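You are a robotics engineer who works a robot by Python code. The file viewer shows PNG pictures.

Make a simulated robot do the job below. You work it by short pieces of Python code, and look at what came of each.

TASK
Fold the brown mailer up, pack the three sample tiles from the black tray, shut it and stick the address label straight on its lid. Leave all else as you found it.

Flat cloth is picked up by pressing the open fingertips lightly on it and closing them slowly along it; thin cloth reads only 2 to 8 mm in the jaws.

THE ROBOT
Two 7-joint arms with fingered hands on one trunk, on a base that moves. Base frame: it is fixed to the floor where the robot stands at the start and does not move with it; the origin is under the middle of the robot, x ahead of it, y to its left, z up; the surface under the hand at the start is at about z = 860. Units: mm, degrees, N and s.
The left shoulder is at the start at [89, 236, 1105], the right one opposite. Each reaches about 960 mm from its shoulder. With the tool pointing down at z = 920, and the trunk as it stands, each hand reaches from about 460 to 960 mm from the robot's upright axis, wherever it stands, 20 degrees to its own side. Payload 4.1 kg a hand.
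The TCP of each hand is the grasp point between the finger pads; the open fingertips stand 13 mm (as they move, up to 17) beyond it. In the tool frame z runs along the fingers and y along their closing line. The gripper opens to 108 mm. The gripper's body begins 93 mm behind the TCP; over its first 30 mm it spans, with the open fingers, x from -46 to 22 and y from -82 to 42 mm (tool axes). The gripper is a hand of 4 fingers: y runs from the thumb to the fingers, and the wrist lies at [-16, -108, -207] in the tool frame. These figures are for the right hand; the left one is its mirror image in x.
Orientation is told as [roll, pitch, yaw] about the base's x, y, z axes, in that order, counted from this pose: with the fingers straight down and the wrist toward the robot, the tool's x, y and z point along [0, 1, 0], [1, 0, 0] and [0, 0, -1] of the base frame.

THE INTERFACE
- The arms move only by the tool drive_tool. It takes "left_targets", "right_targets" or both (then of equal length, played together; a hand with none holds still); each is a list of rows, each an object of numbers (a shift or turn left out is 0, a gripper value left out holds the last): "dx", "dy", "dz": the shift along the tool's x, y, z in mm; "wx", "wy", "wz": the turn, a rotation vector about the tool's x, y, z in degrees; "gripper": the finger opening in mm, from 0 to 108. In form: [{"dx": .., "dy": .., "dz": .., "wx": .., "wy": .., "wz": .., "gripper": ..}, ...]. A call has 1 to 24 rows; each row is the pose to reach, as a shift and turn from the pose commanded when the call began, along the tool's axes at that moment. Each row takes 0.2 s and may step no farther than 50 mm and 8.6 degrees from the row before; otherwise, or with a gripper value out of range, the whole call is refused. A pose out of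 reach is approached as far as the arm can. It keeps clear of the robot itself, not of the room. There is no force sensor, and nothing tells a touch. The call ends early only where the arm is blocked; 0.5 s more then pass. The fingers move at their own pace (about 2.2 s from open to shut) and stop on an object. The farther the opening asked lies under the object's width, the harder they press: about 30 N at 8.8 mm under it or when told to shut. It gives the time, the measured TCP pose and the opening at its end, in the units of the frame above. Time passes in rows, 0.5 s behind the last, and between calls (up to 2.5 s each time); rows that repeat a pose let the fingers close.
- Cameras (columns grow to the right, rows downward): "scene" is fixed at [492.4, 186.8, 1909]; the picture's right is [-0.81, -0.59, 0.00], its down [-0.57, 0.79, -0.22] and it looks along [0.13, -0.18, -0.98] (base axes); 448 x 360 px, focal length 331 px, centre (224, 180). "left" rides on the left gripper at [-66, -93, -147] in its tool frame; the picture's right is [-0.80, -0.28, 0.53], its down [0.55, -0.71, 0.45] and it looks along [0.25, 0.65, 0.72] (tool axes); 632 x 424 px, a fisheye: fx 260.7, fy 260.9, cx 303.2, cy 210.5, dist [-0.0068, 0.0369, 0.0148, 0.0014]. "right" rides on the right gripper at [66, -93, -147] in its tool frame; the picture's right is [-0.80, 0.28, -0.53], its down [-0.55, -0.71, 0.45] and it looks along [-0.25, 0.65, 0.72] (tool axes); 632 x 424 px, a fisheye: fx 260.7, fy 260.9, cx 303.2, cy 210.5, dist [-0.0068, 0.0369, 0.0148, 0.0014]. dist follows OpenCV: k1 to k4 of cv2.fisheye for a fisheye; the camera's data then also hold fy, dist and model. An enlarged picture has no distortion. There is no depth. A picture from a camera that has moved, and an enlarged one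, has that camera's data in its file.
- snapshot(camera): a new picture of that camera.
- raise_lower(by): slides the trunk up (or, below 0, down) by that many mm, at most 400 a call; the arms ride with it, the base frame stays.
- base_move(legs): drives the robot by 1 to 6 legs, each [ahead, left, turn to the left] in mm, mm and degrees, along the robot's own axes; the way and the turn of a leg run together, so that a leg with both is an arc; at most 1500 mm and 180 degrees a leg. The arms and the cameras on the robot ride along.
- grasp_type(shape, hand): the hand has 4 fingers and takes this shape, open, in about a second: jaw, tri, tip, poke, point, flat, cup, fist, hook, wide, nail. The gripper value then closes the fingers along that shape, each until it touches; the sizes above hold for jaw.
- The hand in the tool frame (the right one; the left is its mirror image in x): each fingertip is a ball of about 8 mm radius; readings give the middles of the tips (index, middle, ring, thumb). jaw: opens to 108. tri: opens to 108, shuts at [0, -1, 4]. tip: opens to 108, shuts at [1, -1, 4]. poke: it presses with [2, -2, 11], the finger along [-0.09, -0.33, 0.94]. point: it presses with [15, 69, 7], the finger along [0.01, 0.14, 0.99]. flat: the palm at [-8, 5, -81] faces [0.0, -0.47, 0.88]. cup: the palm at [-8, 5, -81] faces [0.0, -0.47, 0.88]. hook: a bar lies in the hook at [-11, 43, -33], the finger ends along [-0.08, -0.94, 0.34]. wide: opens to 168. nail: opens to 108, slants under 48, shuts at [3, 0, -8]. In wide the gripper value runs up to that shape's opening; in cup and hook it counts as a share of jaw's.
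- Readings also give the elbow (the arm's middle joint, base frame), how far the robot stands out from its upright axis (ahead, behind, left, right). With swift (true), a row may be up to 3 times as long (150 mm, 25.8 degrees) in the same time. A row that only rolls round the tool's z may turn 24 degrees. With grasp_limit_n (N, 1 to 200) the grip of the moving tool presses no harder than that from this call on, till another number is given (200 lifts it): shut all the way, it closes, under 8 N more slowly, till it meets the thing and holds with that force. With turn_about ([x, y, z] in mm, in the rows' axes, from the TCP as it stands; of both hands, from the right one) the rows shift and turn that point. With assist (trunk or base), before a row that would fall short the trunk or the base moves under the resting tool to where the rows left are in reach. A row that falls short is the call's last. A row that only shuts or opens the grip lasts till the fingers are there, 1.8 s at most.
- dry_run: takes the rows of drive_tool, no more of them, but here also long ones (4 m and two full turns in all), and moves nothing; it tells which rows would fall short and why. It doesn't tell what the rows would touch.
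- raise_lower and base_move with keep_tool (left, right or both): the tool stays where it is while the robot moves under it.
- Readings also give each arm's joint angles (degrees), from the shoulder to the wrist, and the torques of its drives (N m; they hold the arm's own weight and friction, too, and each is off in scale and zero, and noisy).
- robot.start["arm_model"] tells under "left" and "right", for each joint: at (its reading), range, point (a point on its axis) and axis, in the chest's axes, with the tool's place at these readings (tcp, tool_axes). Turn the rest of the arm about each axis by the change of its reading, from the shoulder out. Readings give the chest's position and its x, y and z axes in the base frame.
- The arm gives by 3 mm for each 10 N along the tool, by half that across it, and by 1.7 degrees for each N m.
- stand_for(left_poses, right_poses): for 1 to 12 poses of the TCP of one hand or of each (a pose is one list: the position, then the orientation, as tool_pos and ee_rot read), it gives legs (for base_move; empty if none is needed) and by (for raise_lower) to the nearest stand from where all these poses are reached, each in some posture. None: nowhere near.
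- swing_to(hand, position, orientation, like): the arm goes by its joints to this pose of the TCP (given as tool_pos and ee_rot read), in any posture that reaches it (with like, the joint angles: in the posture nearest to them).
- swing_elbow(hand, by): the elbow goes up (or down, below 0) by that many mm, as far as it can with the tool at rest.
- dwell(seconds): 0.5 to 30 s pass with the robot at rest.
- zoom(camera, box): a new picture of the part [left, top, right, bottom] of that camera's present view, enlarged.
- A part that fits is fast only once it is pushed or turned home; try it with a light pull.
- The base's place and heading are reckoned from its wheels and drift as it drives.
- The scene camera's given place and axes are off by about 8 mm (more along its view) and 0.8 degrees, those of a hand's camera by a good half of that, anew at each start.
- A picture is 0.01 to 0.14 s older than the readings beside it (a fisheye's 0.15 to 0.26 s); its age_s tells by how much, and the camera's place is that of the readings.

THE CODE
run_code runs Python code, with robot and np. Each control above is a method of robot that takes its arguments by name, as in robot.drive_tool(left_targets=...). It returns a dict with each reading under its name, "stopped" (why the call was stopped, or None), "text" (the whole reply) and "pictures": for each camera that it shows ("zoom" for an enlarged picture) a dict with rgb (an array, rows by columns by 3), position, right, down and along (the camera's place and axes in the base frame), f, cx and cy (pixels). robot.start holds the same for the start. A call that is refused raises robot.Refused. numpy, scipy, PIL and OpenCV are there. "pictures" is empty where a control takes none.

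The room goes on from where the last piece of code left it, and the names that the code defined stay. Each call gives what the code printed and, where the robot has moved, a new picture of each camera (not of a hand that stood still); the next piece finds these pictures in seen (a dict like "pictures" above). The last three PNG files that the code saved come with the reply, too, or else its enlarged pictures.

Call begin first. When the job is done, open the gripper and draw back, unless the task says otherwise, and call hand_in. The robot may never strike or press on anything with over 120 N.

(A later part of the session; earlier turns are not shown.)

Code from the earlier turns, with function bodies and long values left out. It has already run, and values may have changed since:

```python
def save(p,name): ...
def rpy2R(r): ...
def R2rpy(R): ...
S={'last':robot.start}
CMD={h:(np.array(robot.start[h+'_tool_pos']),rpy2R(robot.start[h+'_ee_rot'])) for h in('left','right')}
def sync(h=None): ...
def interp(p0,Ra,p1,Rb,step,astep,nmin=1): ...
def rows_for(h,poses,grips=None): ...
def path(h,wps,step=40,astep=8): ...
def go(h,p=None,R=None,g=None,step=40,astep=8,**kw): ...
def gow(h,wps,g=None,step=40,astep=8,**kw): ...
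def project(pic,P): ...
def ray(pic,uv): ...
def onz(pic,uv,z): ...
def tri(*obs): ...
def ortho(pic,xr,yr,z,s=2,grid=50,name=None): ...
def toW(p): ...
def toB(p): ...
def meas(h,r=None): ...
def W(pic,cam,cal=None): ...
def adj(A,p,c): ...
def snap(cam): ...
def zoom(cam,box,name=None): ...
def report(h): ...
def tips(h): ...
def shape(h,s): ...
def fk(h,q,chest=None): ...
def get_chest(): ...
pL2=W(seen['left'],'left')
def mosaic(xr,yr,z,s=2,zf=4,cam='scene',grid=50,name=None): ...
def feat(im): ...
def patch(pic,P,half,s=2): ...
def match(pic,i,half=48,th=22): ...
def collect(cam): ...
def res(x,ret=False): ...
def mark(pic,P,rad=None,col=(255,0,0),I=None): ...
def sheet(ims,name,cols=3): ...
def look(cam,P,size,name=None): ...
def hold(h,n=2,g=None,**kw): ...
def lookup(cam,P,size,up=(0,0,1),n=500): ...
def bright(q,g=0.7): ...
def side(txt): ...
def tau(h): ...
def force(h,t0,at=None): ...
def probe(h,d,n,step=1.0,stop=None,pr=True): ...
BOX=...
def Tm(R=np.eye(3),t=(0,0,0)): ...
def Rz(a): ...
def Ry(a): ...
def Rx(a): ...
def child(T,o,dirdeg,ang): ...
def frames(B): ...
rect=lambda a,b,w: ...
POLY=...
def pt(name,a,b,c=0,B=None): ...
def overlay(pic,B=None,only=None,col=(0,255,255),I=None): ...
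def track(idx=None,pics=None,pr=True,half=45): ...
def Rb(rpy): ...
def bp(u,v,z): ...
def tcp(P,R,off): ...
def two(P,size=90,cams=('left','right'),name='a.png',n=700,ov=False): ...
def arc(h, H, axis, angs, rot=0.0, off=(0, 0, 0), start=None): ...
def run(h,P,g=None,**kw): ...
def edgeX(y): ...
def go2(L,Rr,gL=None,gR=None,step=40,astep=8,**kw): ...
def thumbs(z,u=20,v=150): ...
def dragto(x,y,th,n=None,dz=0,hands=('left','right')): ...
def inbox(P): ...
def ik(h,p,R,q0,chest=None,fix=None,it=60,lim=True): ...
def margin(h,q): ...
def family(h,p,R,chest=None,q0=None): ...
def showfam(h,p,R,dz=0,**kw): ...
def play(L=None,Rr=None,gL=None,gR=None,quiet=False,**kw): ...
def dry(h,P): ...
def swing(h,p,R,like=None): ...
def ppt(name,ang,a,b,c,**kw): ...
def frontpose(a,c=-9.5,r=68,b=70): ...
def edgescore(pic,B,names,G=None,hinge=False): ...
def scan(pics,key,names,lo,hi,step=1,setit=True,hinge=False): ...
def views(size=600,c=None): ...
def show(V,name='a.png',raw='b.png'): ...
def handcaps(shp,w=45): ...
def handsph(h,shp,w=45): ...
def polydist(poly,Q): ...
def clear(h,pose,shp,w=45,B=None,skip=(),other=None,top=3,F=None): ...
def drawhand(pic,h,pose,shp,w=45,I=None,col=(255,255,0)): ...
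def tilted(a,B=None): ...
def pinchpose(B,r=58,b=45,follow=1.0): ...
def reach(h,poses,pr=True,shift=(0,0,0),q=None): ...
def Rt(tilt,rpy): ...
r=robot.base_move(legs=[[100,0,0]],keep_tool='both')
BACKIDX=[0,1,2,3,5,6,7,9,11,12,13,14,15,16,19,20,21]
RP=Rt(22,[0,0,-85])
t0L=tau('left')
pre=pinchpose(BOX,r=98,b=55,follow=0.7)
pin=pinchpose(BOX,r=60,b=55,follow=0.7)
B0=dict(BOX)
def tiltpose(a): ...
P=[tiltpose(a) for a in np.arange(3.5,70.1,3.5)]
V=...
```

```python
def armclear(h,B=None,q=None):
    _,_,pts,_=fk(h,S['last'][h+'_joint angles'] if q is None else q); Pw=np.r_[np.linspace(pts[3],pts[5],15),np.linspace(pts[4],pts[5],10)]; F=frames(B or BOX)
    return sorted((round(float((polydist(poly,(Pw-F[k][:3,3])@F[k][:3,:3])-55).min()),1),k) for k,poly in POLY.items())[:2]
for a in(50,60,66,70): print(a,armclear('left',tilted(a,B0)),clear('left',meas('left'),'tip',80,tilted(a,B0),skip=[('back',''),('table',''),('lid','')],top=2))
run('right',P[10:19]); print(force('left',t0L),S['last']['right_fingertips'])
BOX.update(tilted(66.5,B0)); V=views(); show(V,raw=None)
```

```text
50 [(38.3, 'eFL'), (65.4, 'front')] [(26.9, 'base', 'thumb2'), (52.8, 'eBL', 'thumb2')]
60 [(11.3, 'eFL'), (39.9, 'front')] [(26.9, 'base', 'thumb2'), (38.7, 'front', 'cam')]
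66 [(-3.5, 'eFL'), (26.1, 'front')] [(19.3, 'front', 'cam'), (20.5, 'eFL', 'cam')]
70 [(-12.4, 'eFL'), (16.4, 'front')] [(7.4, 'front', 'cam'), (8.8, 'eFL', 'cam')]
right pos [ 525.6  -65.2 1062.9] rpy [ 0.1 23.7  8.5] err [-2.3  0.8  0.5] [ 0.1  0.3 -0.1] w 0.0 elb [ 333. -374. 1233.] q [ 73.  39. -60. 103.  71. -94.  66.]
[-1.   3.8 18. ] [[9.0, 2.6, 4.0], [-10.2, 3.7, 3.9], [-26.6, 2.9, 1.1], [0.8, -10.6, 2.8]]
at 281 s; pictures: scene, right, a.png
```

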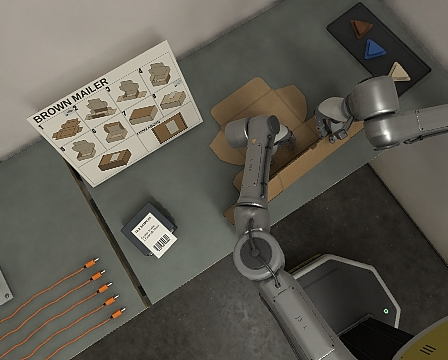

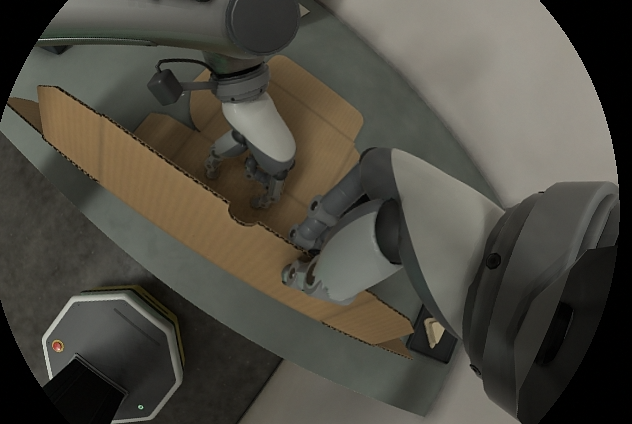

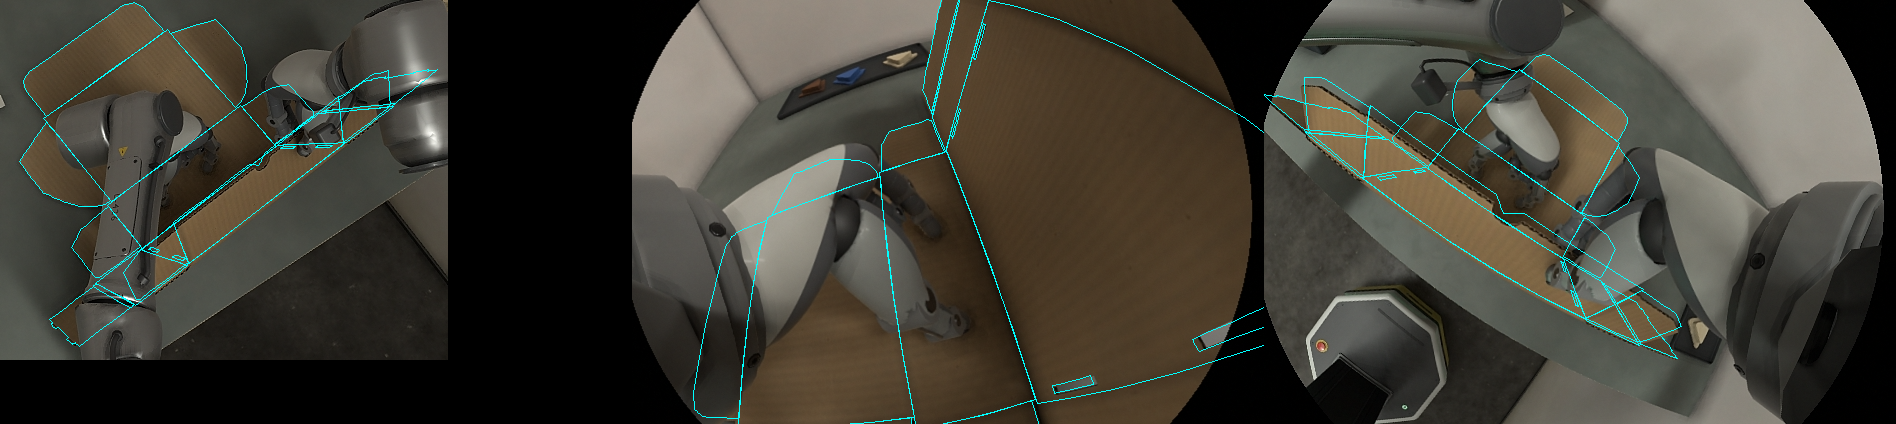

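```python
run('right',[tiltpose(a) for a in(69,72,72,72)],quiet=True)
run('right',[tiltpose(a) for a in np.arange(68,35,-4)],quiet=True)
go('left',CMD['left'][0]+[0,0,25],step=8,quiet=True)
gow('left',[(bp(130,60,1000,) if False else np.array([590,70,1000.]),None),([560,200,1120],[0,0,-50])])
B1=tilted(36,B0); BOX.update(B1); V=views(); 
run('right',[tiltpose(a) for a in np.arange(32,-1,-4)])
BOX.update(B0); BOX.update(pitch=0,back=32); V=views(700,pt('base',60,0,50)); scan(V,'back',['back','lid','tuck','dustL','dustR','eBL','eBR'],10,50); show(V,raw=None)
```

```text
left pos [ 561.   200.9 1118.4] rpy [ -0.2  -0.1 -49.8] err [ 1.   0.9 -1.6] [-0.2  0.1  0.2] w 81.3 elb [ 236.  517. 1337.] q [ 81.  69. -73. 110.  92. -50.   9.]
right pos [365.  -88.9 913. ] rpy [  0.1 -23.2   8.5] err [-0.7  1.4  0.2] [ 0.1 -0.1 -0. ] w 0.0 elb [ 194. -467. 1056.] q [ 38.  46. -90. 135. -24. -89.  94.]
back 37.0 each [33. 36. 32.] peak/median 1.37
at 292 s; pictures: scene, right, left, a.png
```

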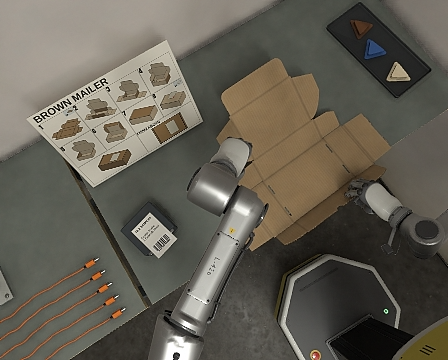

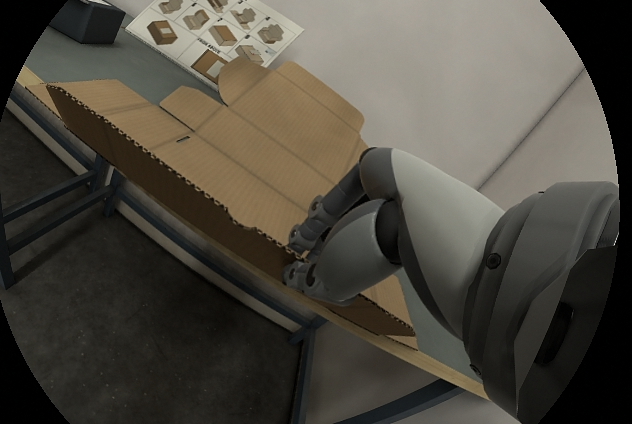

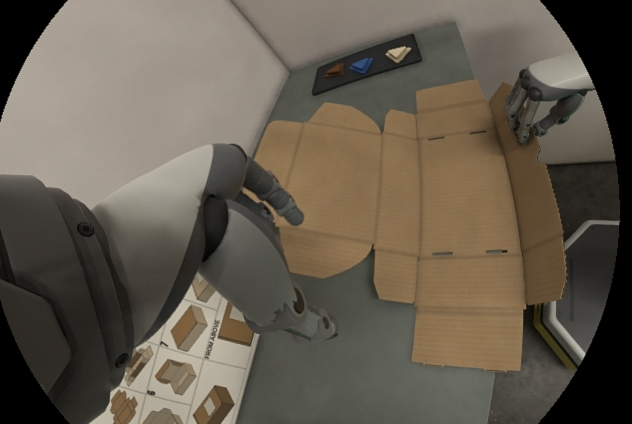

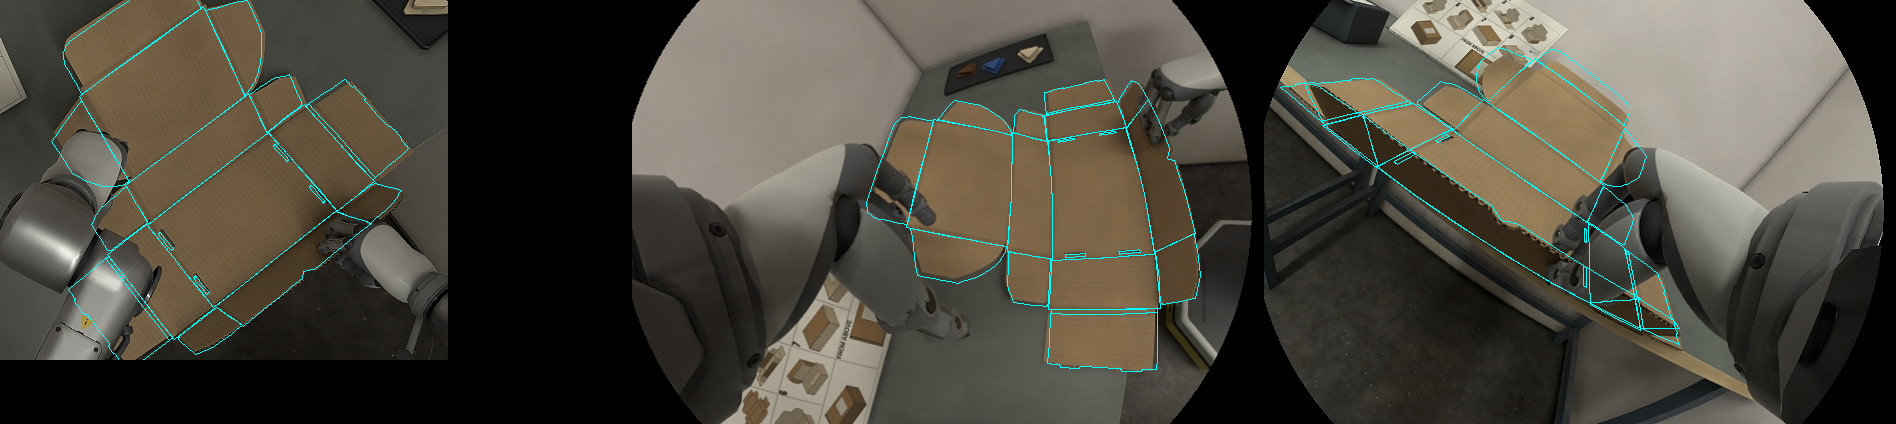

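```python
DEP={'x':None,'y':None,'th':None,'z':None,'pitch':None,'roll':None,'front':['front','eFL','eFR'],'back':['back','lid','tuck','dustL','dustR','eBL','eBR'],'lid':['lid','tuck','dustL','dustR'],'tuck':['tuck'],
 'sideL':['sideL','inL'],'sideR':['sideR','inR'],'spL':['inL'],'spR':['inR']}
def fit(V,keys,rng=(6,3,1.5),names=None):
    for rr in rng:
        for k in keys:
            nm=DEP.get(k,[k]) or names or [n for n in POLY if not n.startswith('sp')]; s=rr*(0.4 if k=='th' else 1)
            vals=BOX.get(k,0)+np.linspace(-s,s,9 if rr<7 else 15); sc=[sum(edgescore(p,BOX|{k:v},nm) for p in V) for v in vals]
            BOX[k]=float(vals[int(np.argmax(sc))])
    print({k:round(BOX[k],1) for k in keys})
BOX['back']=33; fit(V,['x','y','th','back','lid','front'])
dragto(BOX['x']-2,BOX['y'],4.0,hands=('right',))
hold('right',2,45,quiet=True)
p,R=CMD['right']; go('right',p-R[:,2]*45,step=12,quiet=True); go('right',bp(-60,-120,1010),Rb([0,0,0]))
V=views(700,pt('base',60,0,50)); fit(V,['x','y','th','back','lid','front']); show(V,raw=None)
zs=look('scene',[560,472,920],260); save(zs,'b.png'); ZL=zs
```

```text
{'x': 471.7, 'y': -23.8, 'th': 6.9, 'back': 30.8, 'lid': 1.5, 'front': 55.5}
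right pos [361.8 -84.5 912.1] rpy [  0.  -23.4   5.6] err [ 1.4  0.4 -0.7] [ 0.  -0.3 -0. ] w 0.3 elb [ 193. -457. 1042.] q [ 37.  43. -90. 134. -25. -94.  94.]
right pos [ 416.9 -147.9 1009.7] rpy [0.  0.2 3.7] err [-1.4 -0.2 -0.3] [-0.   0.2 -0.3] w 44.9 elb [ 217. -474. 1084.] q [  40.   47.  -50.  140.   29. -102.   74.]
{'x': 472.7, 'y': -17.8, 'th': 5.5, 'back': 31.5, 'lid': 2.2, 'front': 50.2}
at 298 s; pictures: scene, right, a.png, b.png
```

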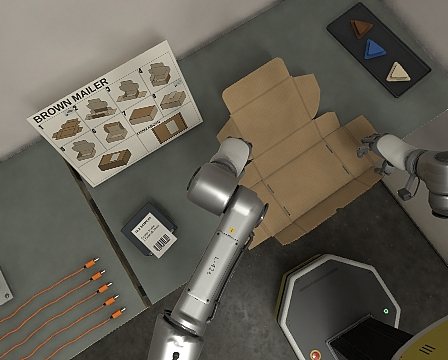

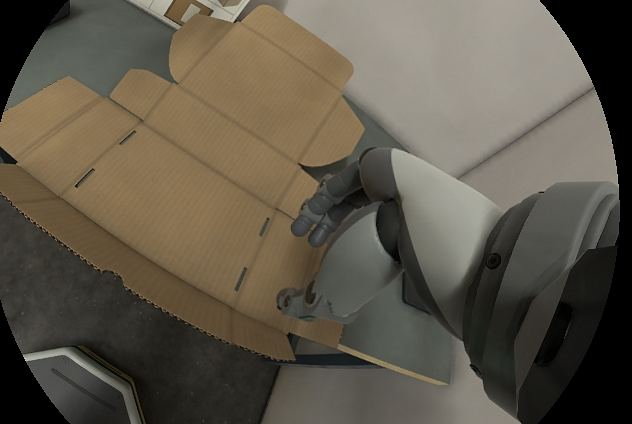

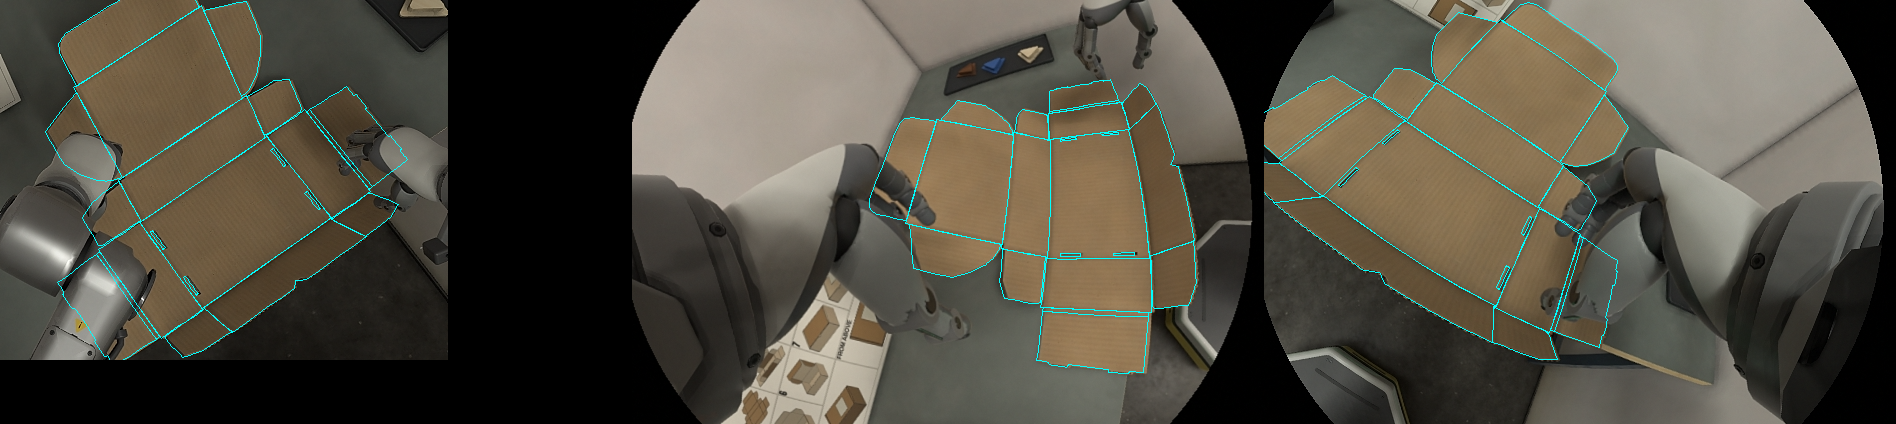

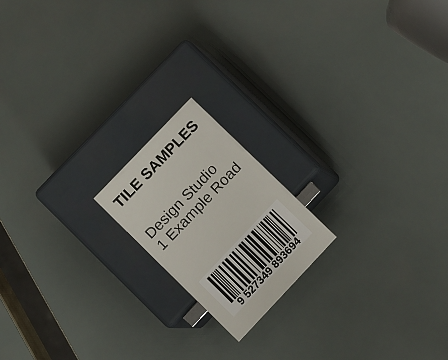

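```python
pLa=W(pL2['raw'],'left')
for a,b in(((236,341),(192,98)),((269,405),(336,235)),((211,352),(94,198))): print(tri((pLa,a),(ZL,b)))
PTIP={'right':np.array([15,70,-1.5]),'left':np.array([-15,70,-1.5])}
FTIP={'right':np.array([13.5,103,-26]),'left':np.array([-13.5,103,-26])}
for u,rpy in((-15,[0,0,15]),(-15,[0,-8,15]),(-5,[0,-8,25])):
    R=Rb(rpy); PIN=(tcp(bp(u,10,870),R,PTIP['right']),R); print(u,rpy); reach('right',[PIN])
    for bk,ld in((100,22),(130,0),(135,3)): print('   ',bk,clear('right',PIN,'point',0,BOX|dict(back=bk,lid=ld),skip=[('base','index'),('table','index')]))
def push1(a,ld=0,c=-9.5,b=128,al=105,rpy=(0,-15,-75)):
    R=Rb(list(rpy)); return tcp(ppt('back',a,0,0,0)*0+pt('lid',al,b,c,BOX|dict(back=a,lid=ld)),R,FTIP['left']),R
for a,ld,c,b in((31.5,2,-60,200),(31.5,2,-55,128),(45,10,-20,128),(70,22,-9.5,128),(100,22,-9.5,128)):
    P=push1(a,ld,c,b); print(a,P[0],clear('left',P,'flat',0,BOX|dict(back=a,lid=ld,dustL=0 if a<40 else 12),other=(PIN,'point',0),top=4)); reach('left',[P]); print('    wrist',P[0]+P[1]@[16,-120,-225])
```

```text
(array([605.7, 465.3, 939.6]), [0.5217062307901736, 0.5217062307902092])
(array([499.4, 428.9, 940.6]), [0.526340943934243, 0.5263409439342561])
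(array([595.4, 536.4, 933.2]), [12.652288954592636, 12.652288954592596])
-15 [0, 0, 15]
    right ok [ 35.  36. -68. 125.  12. -81.  65.] margin 19 j4 elb [ 198. -419. 1018.]
    100 [(9.0, 'front', 'thumb0'), (21.0, 'base', 'thumb1'), (25.0, 'table', 'thumb1')]
    130 [(8.8, 'tuck', 'wrist'), (9.0, 'front', 'thumb0'), (21.0, 'base', 'thumb1')]
    135 [(-28.3, 'tuck', 'wrist'), (3.2, 'lid', 'palm'), (9.0, 'front', 'thumb0')]
-15 [0, -8, 15]
    right ok [ 31.  37. -70. 124.  -0. -75.  67.] margin 20 j4 elb [ 171. -428. 1003.]
    100 [(-2.9, 'front', 'thumb0'), (13.2, 'base', 'thumb1'), (18.1, 'table', 'thumb1')]
    130 [(-2.9, 'front', 'thumb0'), (13.2, 'base', 'thumb1'), (18.1, 'table', 'thumb1')]
    135 [(-2.9, 'front', 'thumb0'), (5.0, 'tuck', 'wrist'), (13.2, 'base', 'thumb1')]
-5 [0, -8, 25]
    right ok [ 31.  41. -67. 123.   8. -64.  57.] margin 21 j4 elb [ 172. -449. 1020.]
    100 [(9.2, 'front', 'thumb0'), (13.2, 'base', 'thumb1'), (16.7, 'table', 'thumb1')]
    130 [(9.2, 'front', 'thumb0'), (13.2, 'base', 'thumb1'), (16.7, 'table', 'thumb1')]
    135 [(-14.9, 'tuck', 'wrist'), (2.2, 'lid', 'palm'), (9.2, 'front', 'thumb0')]
31.5 [701.8 298.7 859.7] [(31.4, 'table', 'middle2'), (49.1, 'dustL', 'index1'), (94.5, 'lid', 'index2'), (111.4, 'tuck', 'index2')]
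    left NO [ 65.  27. -18.  14.  92. -75. -91.] margin 12 j4 elb [ 305.  366. 1124.]
    wrist [ 655.8  467.4 1045.9]
31.5 [705.9 226.8 863.8] [(11.2, 'dustL', 'index0'), (35.5, 'table', 'middle2'), (42.9, 'lid', 'index1'), (65.9, 'tuck', 'index1')]
    left NO [ 68.  22. -21.  10.  92. -71. -89.] margin 8 j4 elb [ 321.  327. 1132.]
    wrist [ 659.9  395.5 1050.1]
45 [653.4 221.7 940.8] [(-3.2, 'dustL', 'index0'), (14.4, 'lid', 'index2'), (49.0, 'tuck', 'index1'), (85.9, 'eBL', 'thumb2')]
    left ok [ 62.  48. -59.  65. 121. -52. -61.] margin 43 j5 elb [ 287.  448. 1191.]
    wrist [ 607.4  390.4 1127. ]
70 [554.5 212.2 989.8] [(-1.3, 'dustL', 'thumb2'), (6.6, 'lid', 'index2'), (45.2, 'tuck', 'index1'), (89.7, 'back', 'middle2')]
    left ok [ 60.  66. -65.  99. 116. -38. -43.] margin 45 j4 elb [ 223.  530. 1240.]
    wrist [ 508.5  380.9 1176. ]
100 [461.  203.2 982.1] [(-4.0, 'dustL', 'thumb2'), (6.6, 'lid', 'index2'), (45.9, 'tuck', 'index1'), (75.9, 'back', 'middle2')]
    left ok [ 58.  76. -71. 119. 105. -26. -29.] margin 25 j4 elb [ 173.  567. 1266.]
    wrist [ 415.   371.9 1168.4]
at 298 s; pictures: none, as the robot has not moved
```

```python
R=Rb([0,-5,20]); PIN=(tcp(bp(-10,10,870),R,PTIP['right']),R)
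def push1(a,ld=0,c=-9.5,b=128,al=95,rpy=(0,-20,-70)):
    R=Rb(list(rpy)); return tcp(pt('lid',al,b,c,BOX|dict(back=a,lid=ld)),R,FTIP['left']),R
for sh in((0,0,0),(50,0,0)):
    print(sh); reach('right',[PIN],shift=sh)
    Ps=[push1(31.5,2,-25,215),push1(31.5,2,-50,135),push1(45,10,-20),push1(70,20),push1(100,20)]
    reach('left',Ps,shift=sh)
for P,(a,ld) in zip(Ps,((31.5,2),(31.5,2),(45,10),(70,20),(100,20))):
    print(a,clear('left',P,'flat',0,BOX|dict(back=a,lid=ld,dustL=0 if a<40 else 12),other=(PIN,'point',0),top=4),'wrist',P[0]+P[1]@[16,-120,-225],'cam',P[0]+P[1]@[-72,-104,-160])
```

```text
(0, 0, 0)
    right ok [ 33.  39. -68. 124.   8. -72.  61.] margin 20 j4 elb [ 181. -436. 1017.]
    left ok [ 57.  42. -48.  40. 126. -61. -81.] margin 38 j5 elb [ 288.  424. 1150.]
    left ok [ 60.  33. -49.  35. 123. -56. -80.] margin 33 j4 elb [ 311.  369. 1140.]
    left ok [ 58.  51. -59.  72. 123. -41. -59.] margin 41 j5 elb [ 266.  470. 1177.]
    left ok [ 59.  67. -68. 101. 117. -27. -42.] margin 43 j4 elb [ 213.  537. 1236.]
    left ok [ 63.  77. -83. 121. 101. -12. -25.] margin 23 j4 elb [ 176.  566. 1279.]
(50, 0, 0)
    right ok [ 29.  39. -71. 130.   2. -77.  64.] margin 14 j4 elb [ 209. -443. 1005.]
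    left ok [ 50.  53. -52.  64. 128. -50. -73.] margin 36 j5 elb [ 286.  491. 1148.]
    left ok [ 52.  46. -56.  63. 124. -44. -69.] margin 40 j5 elb [ 314.  449. 1134.]
    left ok [ 55.  59. -63.  87. 121. -34. -53.] margin 43 j5 elb [ 284.  509. 1189.]
    left ok [ 59.  73. -73. 112. 112. -20. -36.] margin 32 j4 elb [ 236.  559. 1256.]
    left ok [ 58.  81. -86. 129.  70.  -7.   0.] margin 15 j4 elb [ 193.  584. 1278.]
31.5 [(30.8, 'dustL', 'index2'), (52.0, 'table', 'thumb2'), (93.5, 'lid', 'index2'), (101.7, 'eBL', 'index2')] wrist [ 599.8  482.6 1045.8] cam [536.4 411.1 990.2]
31.5 [(11.0, 'dustL', 'index0'), (31.1, 'table', 'thumb2'), (43.1, 'lid', 'index1'), (75.0, 'tuck', 'index1')] wrist [ 621.2  404.3 1025. ] cam [557.8 332.8 969.4]
45 [(-4.5, 'dustL', 'index0'), (14.4, 'lid', 'index2'), (59.2, 'tuck', 'index1'), (70.3, 'eBL', 'thumb2')] wrist [ 574.7  392.8 1095.1] cam [ 511.3  321.3 1039.5]
70 [(-6.0, 'dustL', 'thumb2'), (6.6, 'lid', 'index2'), (54.8, 'tuck', 'index1'), (76.0, 'eBL', 'thumb2')] wrist [ 485.1  384.2 1142. ] cam [ 421.7  312.7 1086.4]
100 [(-9.4, 'dustL', 'thumb2'), (6.6, 'lid', 'index2'), (54.3, 'tuck', 'index1'), (67.9, 'back', 'middle2')] wrist [ 396.2  375.6 1137.6] cam [ 332.8  304.1 1082. ]
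at 298 s; pictures: none, as the robot has not moved
```

```python
shape('right','point'); shape('left','flat')
R=Rb([0,-5,20])
def pinR(z,u=-10,v=10): return tcp(bp(u,v,z),R,PTIP['right']),R
go('right',*pinR(960),quiet=True); go('right',*pinR(880),step=12,quiet=True); go('right',*pinR(877),quiet=True); t0R=tau('right')
for z in(871,867,864,861):
    go('right',*pinR(z),quiet=True); print(z,inbox(tips('right')[0]),force('right',t0R,tips('right')[0]),S['last']['right_fingertips'][0])
p,Rl=push1(31.5,2,-14,205)
gow('left',[(p+[-30,10,110],Rl),(p,Rl)],step=25)
go('left',*push1(31.5,2,-48,137),step=12)
V=views(700,pt('base',60,0,50)); show(V,raw=None)
```

```text
right point [[14.3, 70.3, -2.3], [-10.4, -8.2, -58.1], [-26.9, -11.7, -62.7], [10.3, 35.3, -27.3]] 0.0
left flat [[-12.0, 100.7, -22.4], [12.0, 108.2, -13.8], [35.9, 101.0, -21.8], [-12.3, 49.9, -26.1]] 103.7
871 [-11.1  10.5 870.8] [-1.2 -1.6  2.4] [15.5, 68.6, -0.1]
867 [-11.8  11.3 867.8] [-0.9 -0.6  4.5] [15.5, 68.6, -0.1]
864 [-11.   10.6 869.7] [-1.6 -1.4  7.7] [14.8, 69.3, -1.5]
861 [-10.1  11.7 868.3] [-3.  -2.8 12.2] [15.1, 70.2, -1.4]
left pos [660.7 294.2 885.9] rpy [  0.2 -20.  -64.7] err [-1.2  0.2  1.3] [ 0.1 -0.2 -0.1] w 103.7 elb [ 271.  447. 1148.] q [ 54.  46. -48.  51. 124. -56. -75.]
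left pos [688.  226.9 856. ] rpy [  0.2 -20.  -64.7] err [ 0.8 -1.2 -0.3] [ 0.1 -0.2 -0.1] w 103.7 elb [ 302.  379. 1138.] q [ 58.  35. -47.  40. 120. -55. -78.]
at 313 s; pictures: scene, right, left, a.png
```

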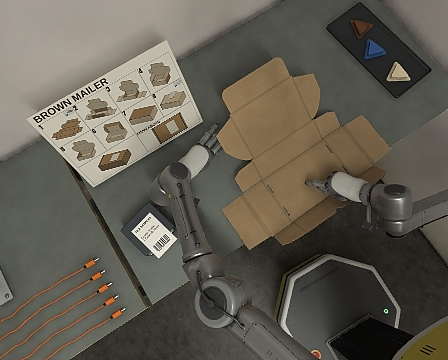

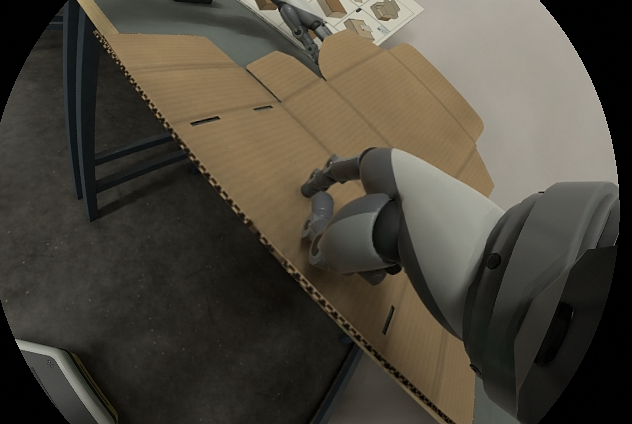

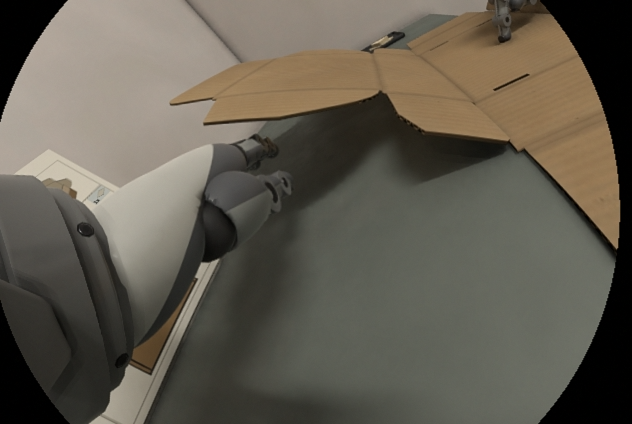

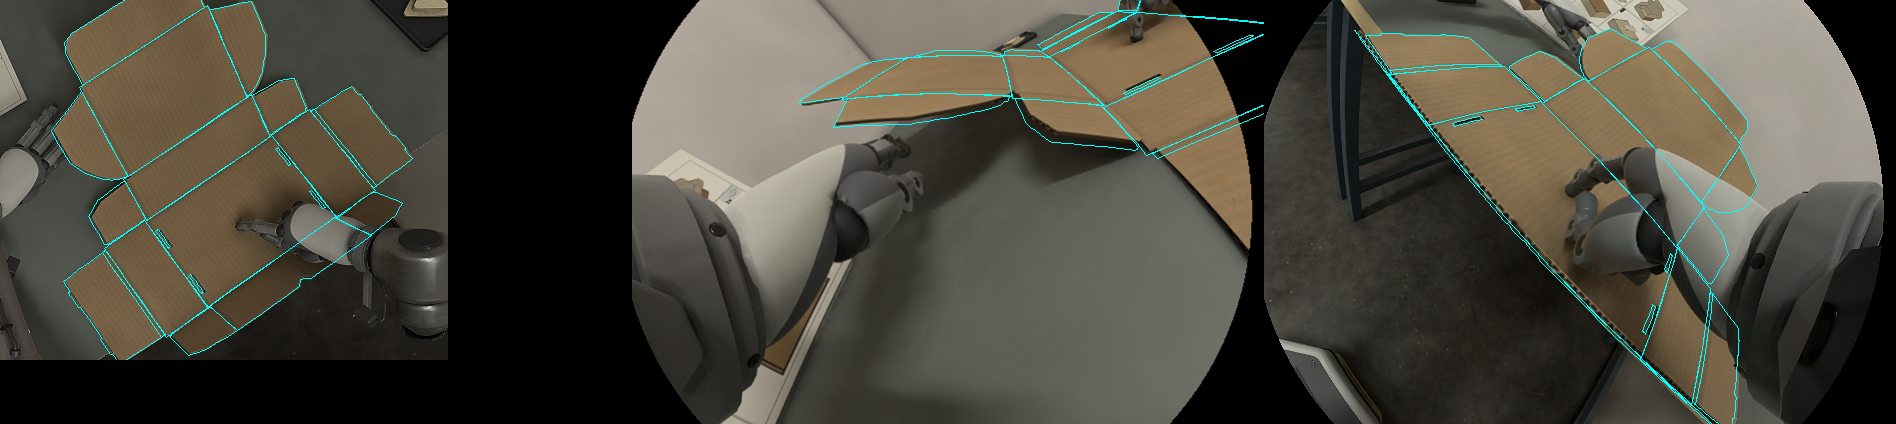

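```python
go('right',*pinR(859),quiet=True)
Ps=[push1(31.5+13.5*k,2+8*k,-48+28*k,137-9*k) for k in np.linspace(0.15,1,7)]+[push1(45+25*k,10+10*k,-20+10.5*k) for k in np.linspace(0.1,1,10)]
run('left',Ps)
BOX.update(back=70,lid=15); V=views(700,pt('base',60,0,80)); fit(V,['back','lid','x','y','th','dustL'],rng=(12,6,3,1.5)); show(V,raw=None)
```

```text
left pos [551.9 204.2 973.1] rpy [ -0.1 -20.  -64.3] err [-0.4 -1.9  1.5] [-0.   0.1  0.2] w 0.0 elb [ 208.  538. 1230.] q [ 57.  67. -66. 103. 113. -28. -39.]
{'back': 73.4, 'lid': 14.6, 'x': 472.4, 'y': -22.0, 'th': 5.5, 'dustL': 17.2}
at 318 s; pictures: scene, right, left, a.png
```

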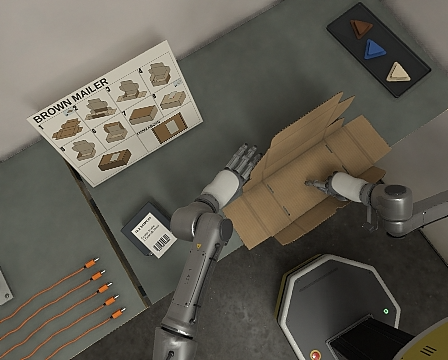

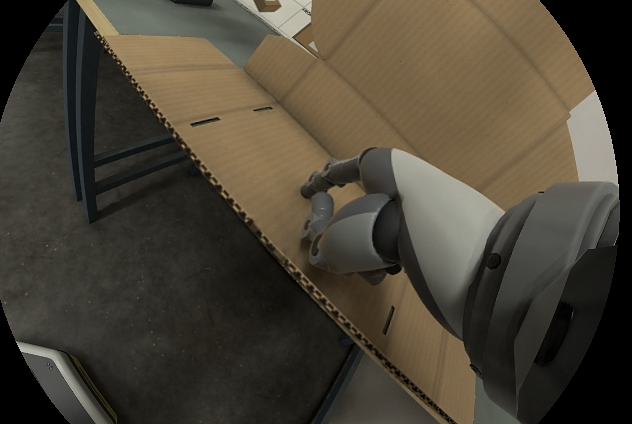

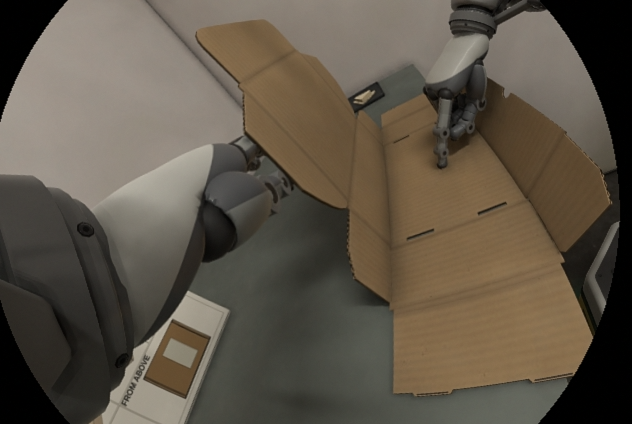

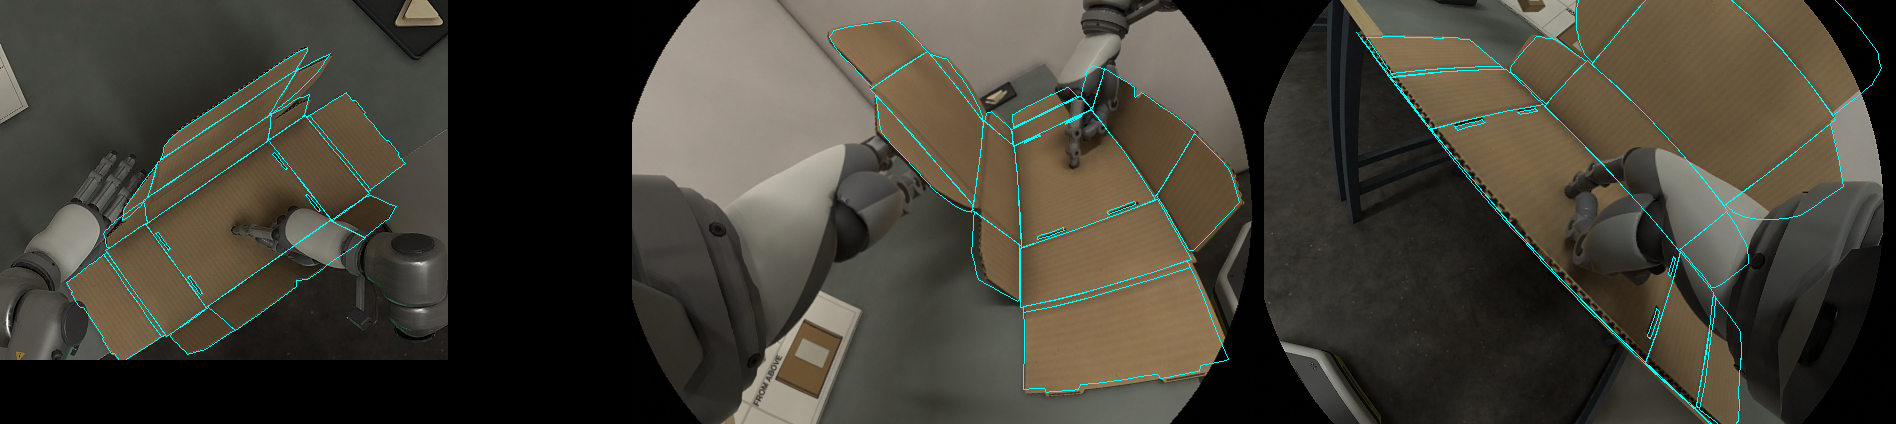

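```python
run('left',[push1(a,20) for a in np.arange(73,106,3)])
BOX.update(back=108,lid=15); V=views(700,pt('base',30,0,80)); fit(V,['back','lid','x','y','th','dustL'],rng=(8,4,2)); show(V,'b.png',raw=None)
run('left',[push1(a,20) for a in np.arange(100,39,-5)])
BOX.update(back=70,lid=0,dustL=0); V=views(700,pt('base',60,0,80)); fit(V,['back','lid','x','y','th','dustL'],rng=(12,6,3,1.5)); show(V,raw=None)
```

```text
left pos [455.3 191.7 964.1] rpy [ -0.1 -20.  -64.3] err [ 0.7 -0.9 -0.1] [-0.   0.1  0.2] w 103.9 elb [ 169.  572. 1265.] q [ 58.  77. -81. 123.  87. -11. -14.]
{'back': 108.0, 'lid': 15.0, 'x': 471.9, 'y': -20.2, 'th': 5.5, 'dustL': 14.0}
left pos [629.5 209.9 930.1] rpy [ -0.1 -19.9 -64.4] err [-1.1 -1.4 -0.7] [0.  0.1 0.1] w 103.9 elb [ 257.  485. 1184.] q [ 57.  54. -60.  78. 121. -39. -55.]
{'back': 73.4, 'lid': 0.4, 'x': 472.6, 'y': -21.9, 'th': 5.5, 'dustL': 2.7}
at 325 s; pictures: scene, left, b.png, a.png
```

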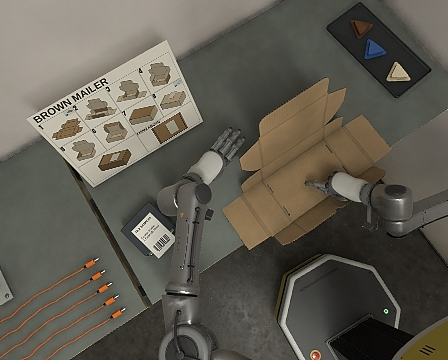

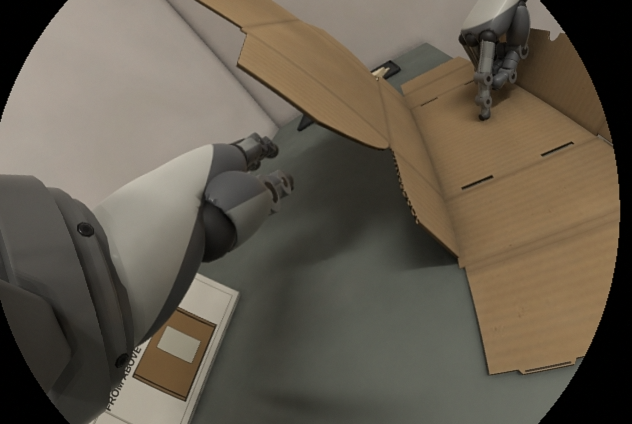

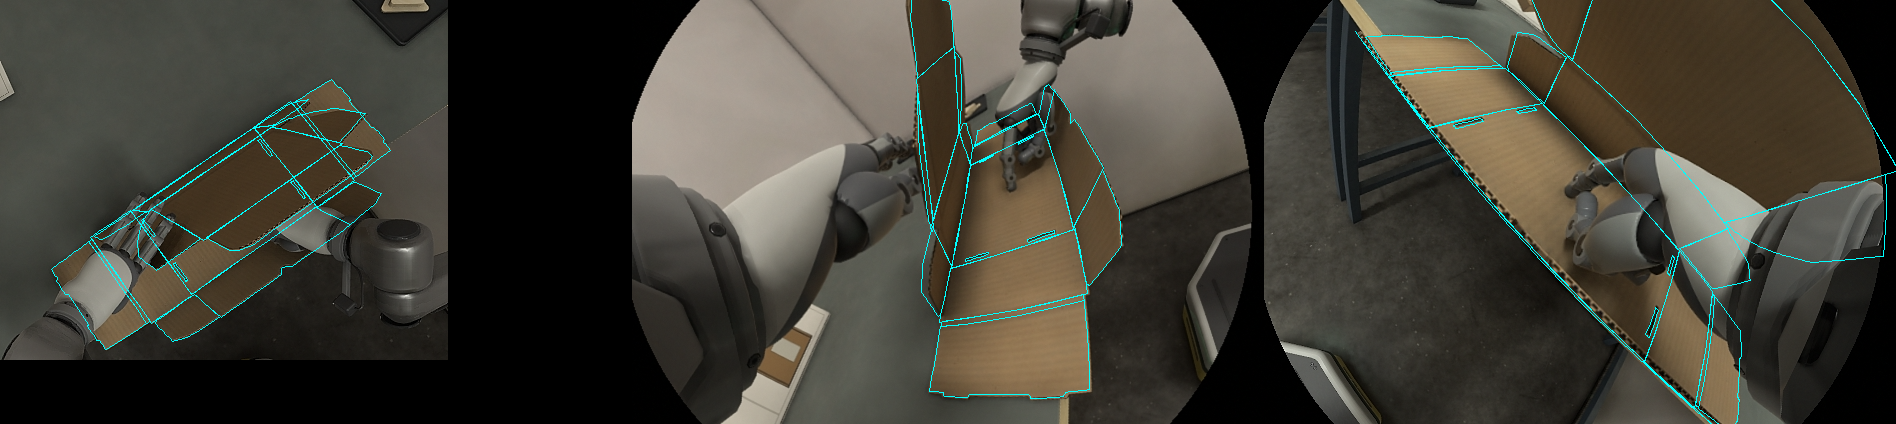

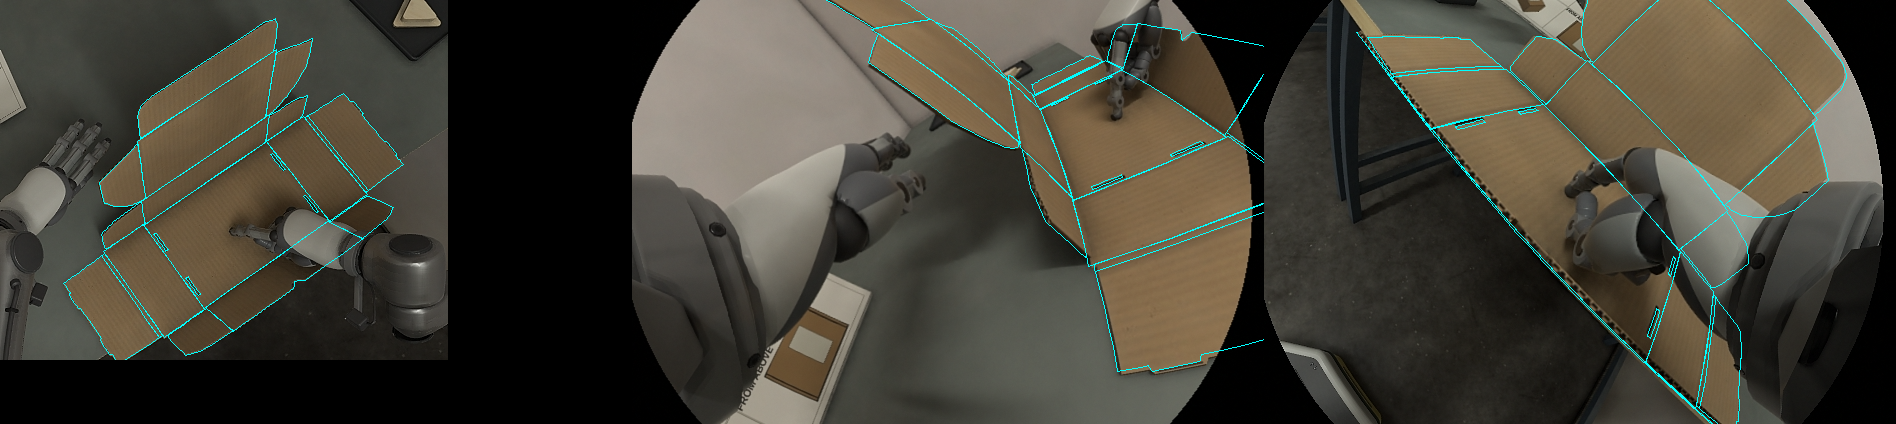

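```python
def push2(a,c=-9.5,b=100,r=66,rpy=(0,-15,-92)):
    R=Rb(list(rpy)); return tcp(pt('back',r,b,c,BOX|dict(back=a)),R,FTIP['left']),R
PINp=meas('right')
for rpy in((0,-15,-92),(0,-8,-88),(10,-15,-85),(-10,-15,-85)):
  print(rpy)
  Ps=[push2(73,-40,rpy=rpy),push2(73,rpy=rpy),push2(100,rpy=rpy),push2(127,rpy=rpy)]; reach('left',Ps)
  for P,a in zip(Ps,(73,73,100,127)): print(a,clear('left',P,'flat',0,BOX|dict(back=a,lid=0,dustL=0),other=(PINp,'point',0),top=4))
print(clear('right',PINp,'point',0,BOX|dict(back=127),skip=[('base','index'),('table','index')]))
```

```text
(0, -15, -92)
    left ok [ 58.  39. -56.  55. 122. -64. -80.] margin 42 j5 elb [ 297.  404. 1144.]
    left ok [ 56.  45. -58.  68. 122. -58. -74.] margin 42 j5 elb [ 276.  441. 1149.]
    left ok [ 54.  50. -60.  79. 121. -54. -70.] margin 43 j5 elb [ 258.  469. 1155.]
    left ok [ 52.  53. -61.  87. 120. -49. -67.] margin 44 j5 elb [ 241.  487. 1154.]
73 [(25.5, 'dustL', 'index0'), (26.7, 'eBL', 'thumb0'), (27.7, 'back', 'index1'), (28.2, 'lid', 'index1')]
73 [(-4.7, 'dustL', 'index0'), (-2.7, 'back', 'index1'), (-2.2, 'eBL', 'index1'), (-1.8, 'lid', 'index1')]
100 [(-0.6, 'eBL', 'thumb2'), (0.2, 'back', 'index2'), (2.7, 'lid', 'index1'), (3.4, 'dustL', 'index1')]
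127 [(-5.2, 'eBL', 'thumb2'), (0.2, 'back', 'index2'), (6.2, 'lid', 'index2'), (7.6, 'dustL', 'index1')]
(0, -8, -88)
    left ok [ 60.  45. -64.  68. 117. -55. -66.] margin 47 j5 elb [ 291.  431. 1169.]
    left ok [ 59.  50. -66.  79. 116. -51. -61.] margin 48 j5 elb [ 274.  460. 1178.]
    left ok [ 58.  54. -67.  88. 114. -47. -56.] margin 50 j5 elb [ 258.  483. 1187.]
    left ok [ 57.  57. -69.  95. 111. -43. -52.] margin 49 j4 elb [ 244.  499. 1189.]
73 [(17.0, 'dustL', 'palm'), (21.3, 'eBL', 'thumb0'), (25.2, 'back', 'index0'), (26.0, 'lid', 'index1')]
73 [(-10.8, 'dustL', 'index0'), (-6.8, 'eBL', 'thumb1'), (-4.3, 'back', 'index1'), (-4.0, 'lid', 'index1')]
100 [(-3.4, 'eBL', 'thumb1'), (0.2, 'back', 'index2'), (1.6, 'lid', 'index1'), (2.0, 'dustL', 'index1')]
127 [(-4.3, 'eBL', 'thumb2'), (0.2, 'back', 'index2'), (5.9, 'lid', 'index2'), (7.2, 'dustL', 'index1')]
(10, -15, -85)
    left ok [ 53.  50. -62.  79. 115. -39. -68.] margin 49 j5 elb [ 257.  468. 1151.]
    left ok [ 53.  54. -65.  88. 112. -34. -62.] margin 52 j5 elb [ 242.  491. 1164.]
    left ok [ 53.  58. -68.  97. 109. -29. -56.] margin 47 j4 elb [ 228.  510. 1177.]
    left ok [ 52.  61. -72. 103. 104. -24. -51.] margin 41 j4 elb [ 216.  522. 1182.]
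73 [(8.7, 'eBL', 'thumb0'), (12.7, 'dustL', 'index0'), (19.7, 'back', 'index0'), (22.7, 'lid', 'index1')]
73 [(-10.5, 'eBL', 'thumb1'), (-8.3, 'back', 'index1'), (-7.0, 'dustL', 'index0'), (-5.0, 'lid', 'index1')]
100 [(-10.8, 'eBL', 'thumb1'), (-5.1, 'dustL', 'index0'), (-2.4, 'back', 'index1'), (-1.6, 'lid', 'index1')]
127 [(-10.4, 'eBL', 'thumb1'), (0.2, 'back', 'index2'), (3.1, 'lid', 'index1'), (3.8, 'dustL', 'index1')]
(-10, -15, -85)
    left ok [ 59.  39. -58.  53. 125. -66. -72.] margin 39 j5 elb [ 299.  401. 1145.]
    left ok [ 56.  45. -59.  67. 125. -60. -67.] margin 39 j5 elb [ 278.  439. 1150.]
    left ok [ 54.  50. -61.  78. 125. -56. -62.] margin 39 j5 elb [ 259.  468. 1156.]
    left ok [ 52.  53. -62.  85. 124. -51. -60.] margin 40 j5 elb [ 243.  486. 1155.]
73 [(21.2, 'eBL', 'thumb0'), (26.2, 'dustL', 'index0'), (28.1, 'table', 'ring2'), (28.3, 'back', 'index1')]
73 [(-5.7, 'eBL', 'thumb1'), (-3.9, 'dustL', 'index0'), (-2.2, 'back', 'index1'), (-1.2, 'lid', 'index1')]
100 [(-6.0, 'eBL', 'thumb2'), (0.2, 'back', 'index2'), (3.1, 'lid', 'index1'), (3.9, 'dustL', 'index1')]
127 [(-9.4, 'eBL', 'thumb2'), (0.2, 'back', 'index2'), (6.3, 'lid', 'index2'), (7.9, 'dustL', 'index1')]
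[(5.8, 'front', 'thumb0'), (14.0, 'base', 'thumb1'), (17.5, 'table', 'thumb1')]
at 325 s; pictures: none, as the robot has not moved
```

```python
go('left',*push2(73,-50,b=120),step=20); go('left',*push2(73,-20,b=88),step=10,quiet=True)
run('left',[push2(a,b=88) for a in np.arange(73,116,4)])
BOX.update(back=113); V=views(700,pt('base',30,0,80)); fit(V,['x','y','th','back','lid'],rng=(6,3,1.5)); show(V,raw=None)
```

```text
left pos [616.  203.7 860. ] rpy [  0.  -15.4 -86.3] err [-1.  -1.5  0.8] [-0.4 -0.   0.2] w 103.9 elb [ 296.  402. 1144.] q [ 58.  39. -54.  52. 122. -67. -82.]
left pos [536.9 165.6 875.4] rpy [ -0.3 -15.2 -85.7] err [0.6 0.3 0.2] [-0.2  0.3  0.7] w 103.9 elb [ 251.  477. 1160.] q [ 53.  51. -61.  85. 120. -49. -66.]
{'x': 471.5, 'y': -19.7, 'th': 5.8, 'back': 112.2, 'lid': 0.4}
at 331 s; pictures: scene, left, a.png
```

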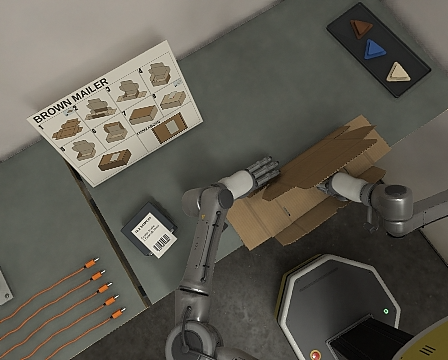

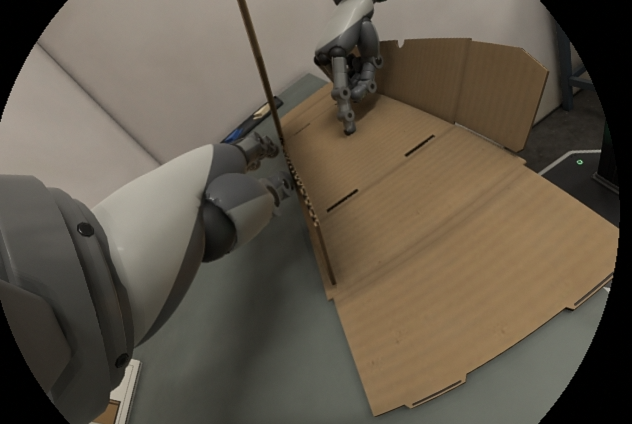

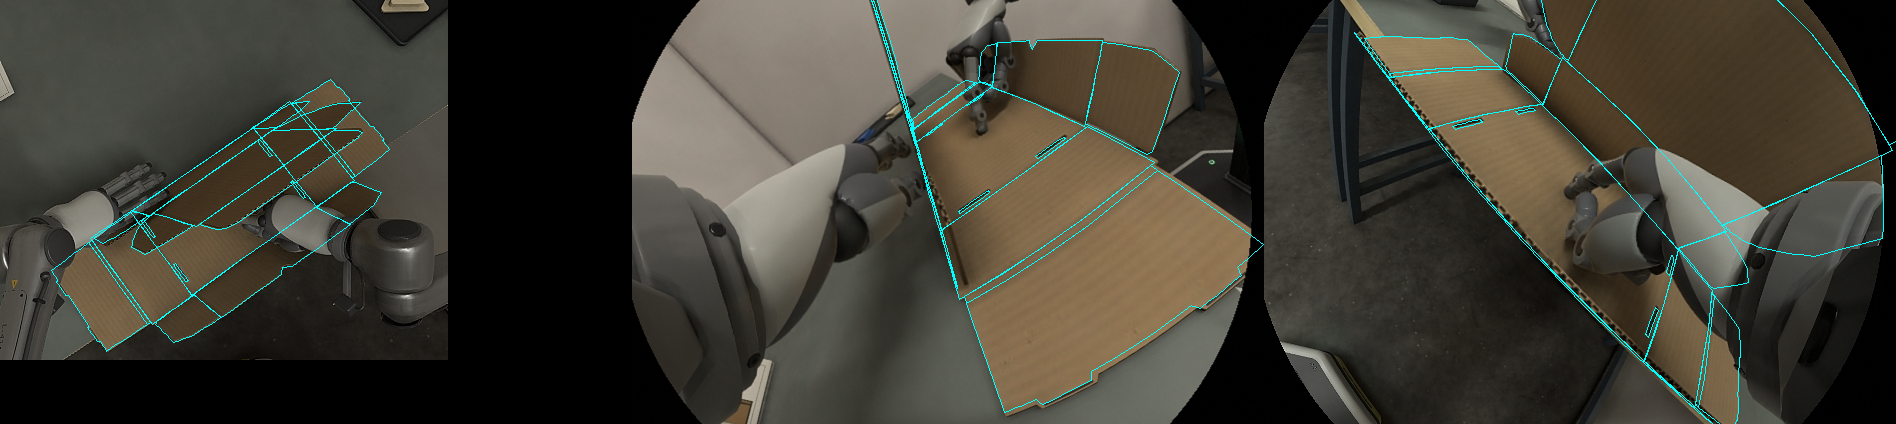

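```python
run('left',[push2(a,b=88) for a in (117,121,124,127,127,127)])
BOX.update(back=126); V=views(700,pt('base',30,0,80)); fit(V,['back','lid'],rng=(4,2)); show(V,'b.png',raw=None)
run('left',[push2(a,b=88) for a in np.arange(122,64,-5)],quiet=True)
BOX.update(back=90); V=views(700,pt('base',30,0,80)); fit(V,['back','lid','x','y','th','eBL','dustL'],rng=(8,4,2)); show(V,raw=None)
```

```text
left pos [519.2 165.2 870.7] rpy [ -0.3 -15.3 -85.7] err [ 0.  -1.1  1.5] [-0.3  0.3  0.4] w 103.9 elb [ 241.  486. 1154.] q [ 52.  53. -62.  89. 118. -48. -64.]
{'back': 128.0, 'lid': 0.4}
{'back': 92.3, 'lid': -0.8, 'x': 470.2, 'y': -18.0, 'th': 6.5, 'eBL': 3.8, 'dustL': 1.2}
at 337 s; pictures: scene, left, b.png, a.png
```

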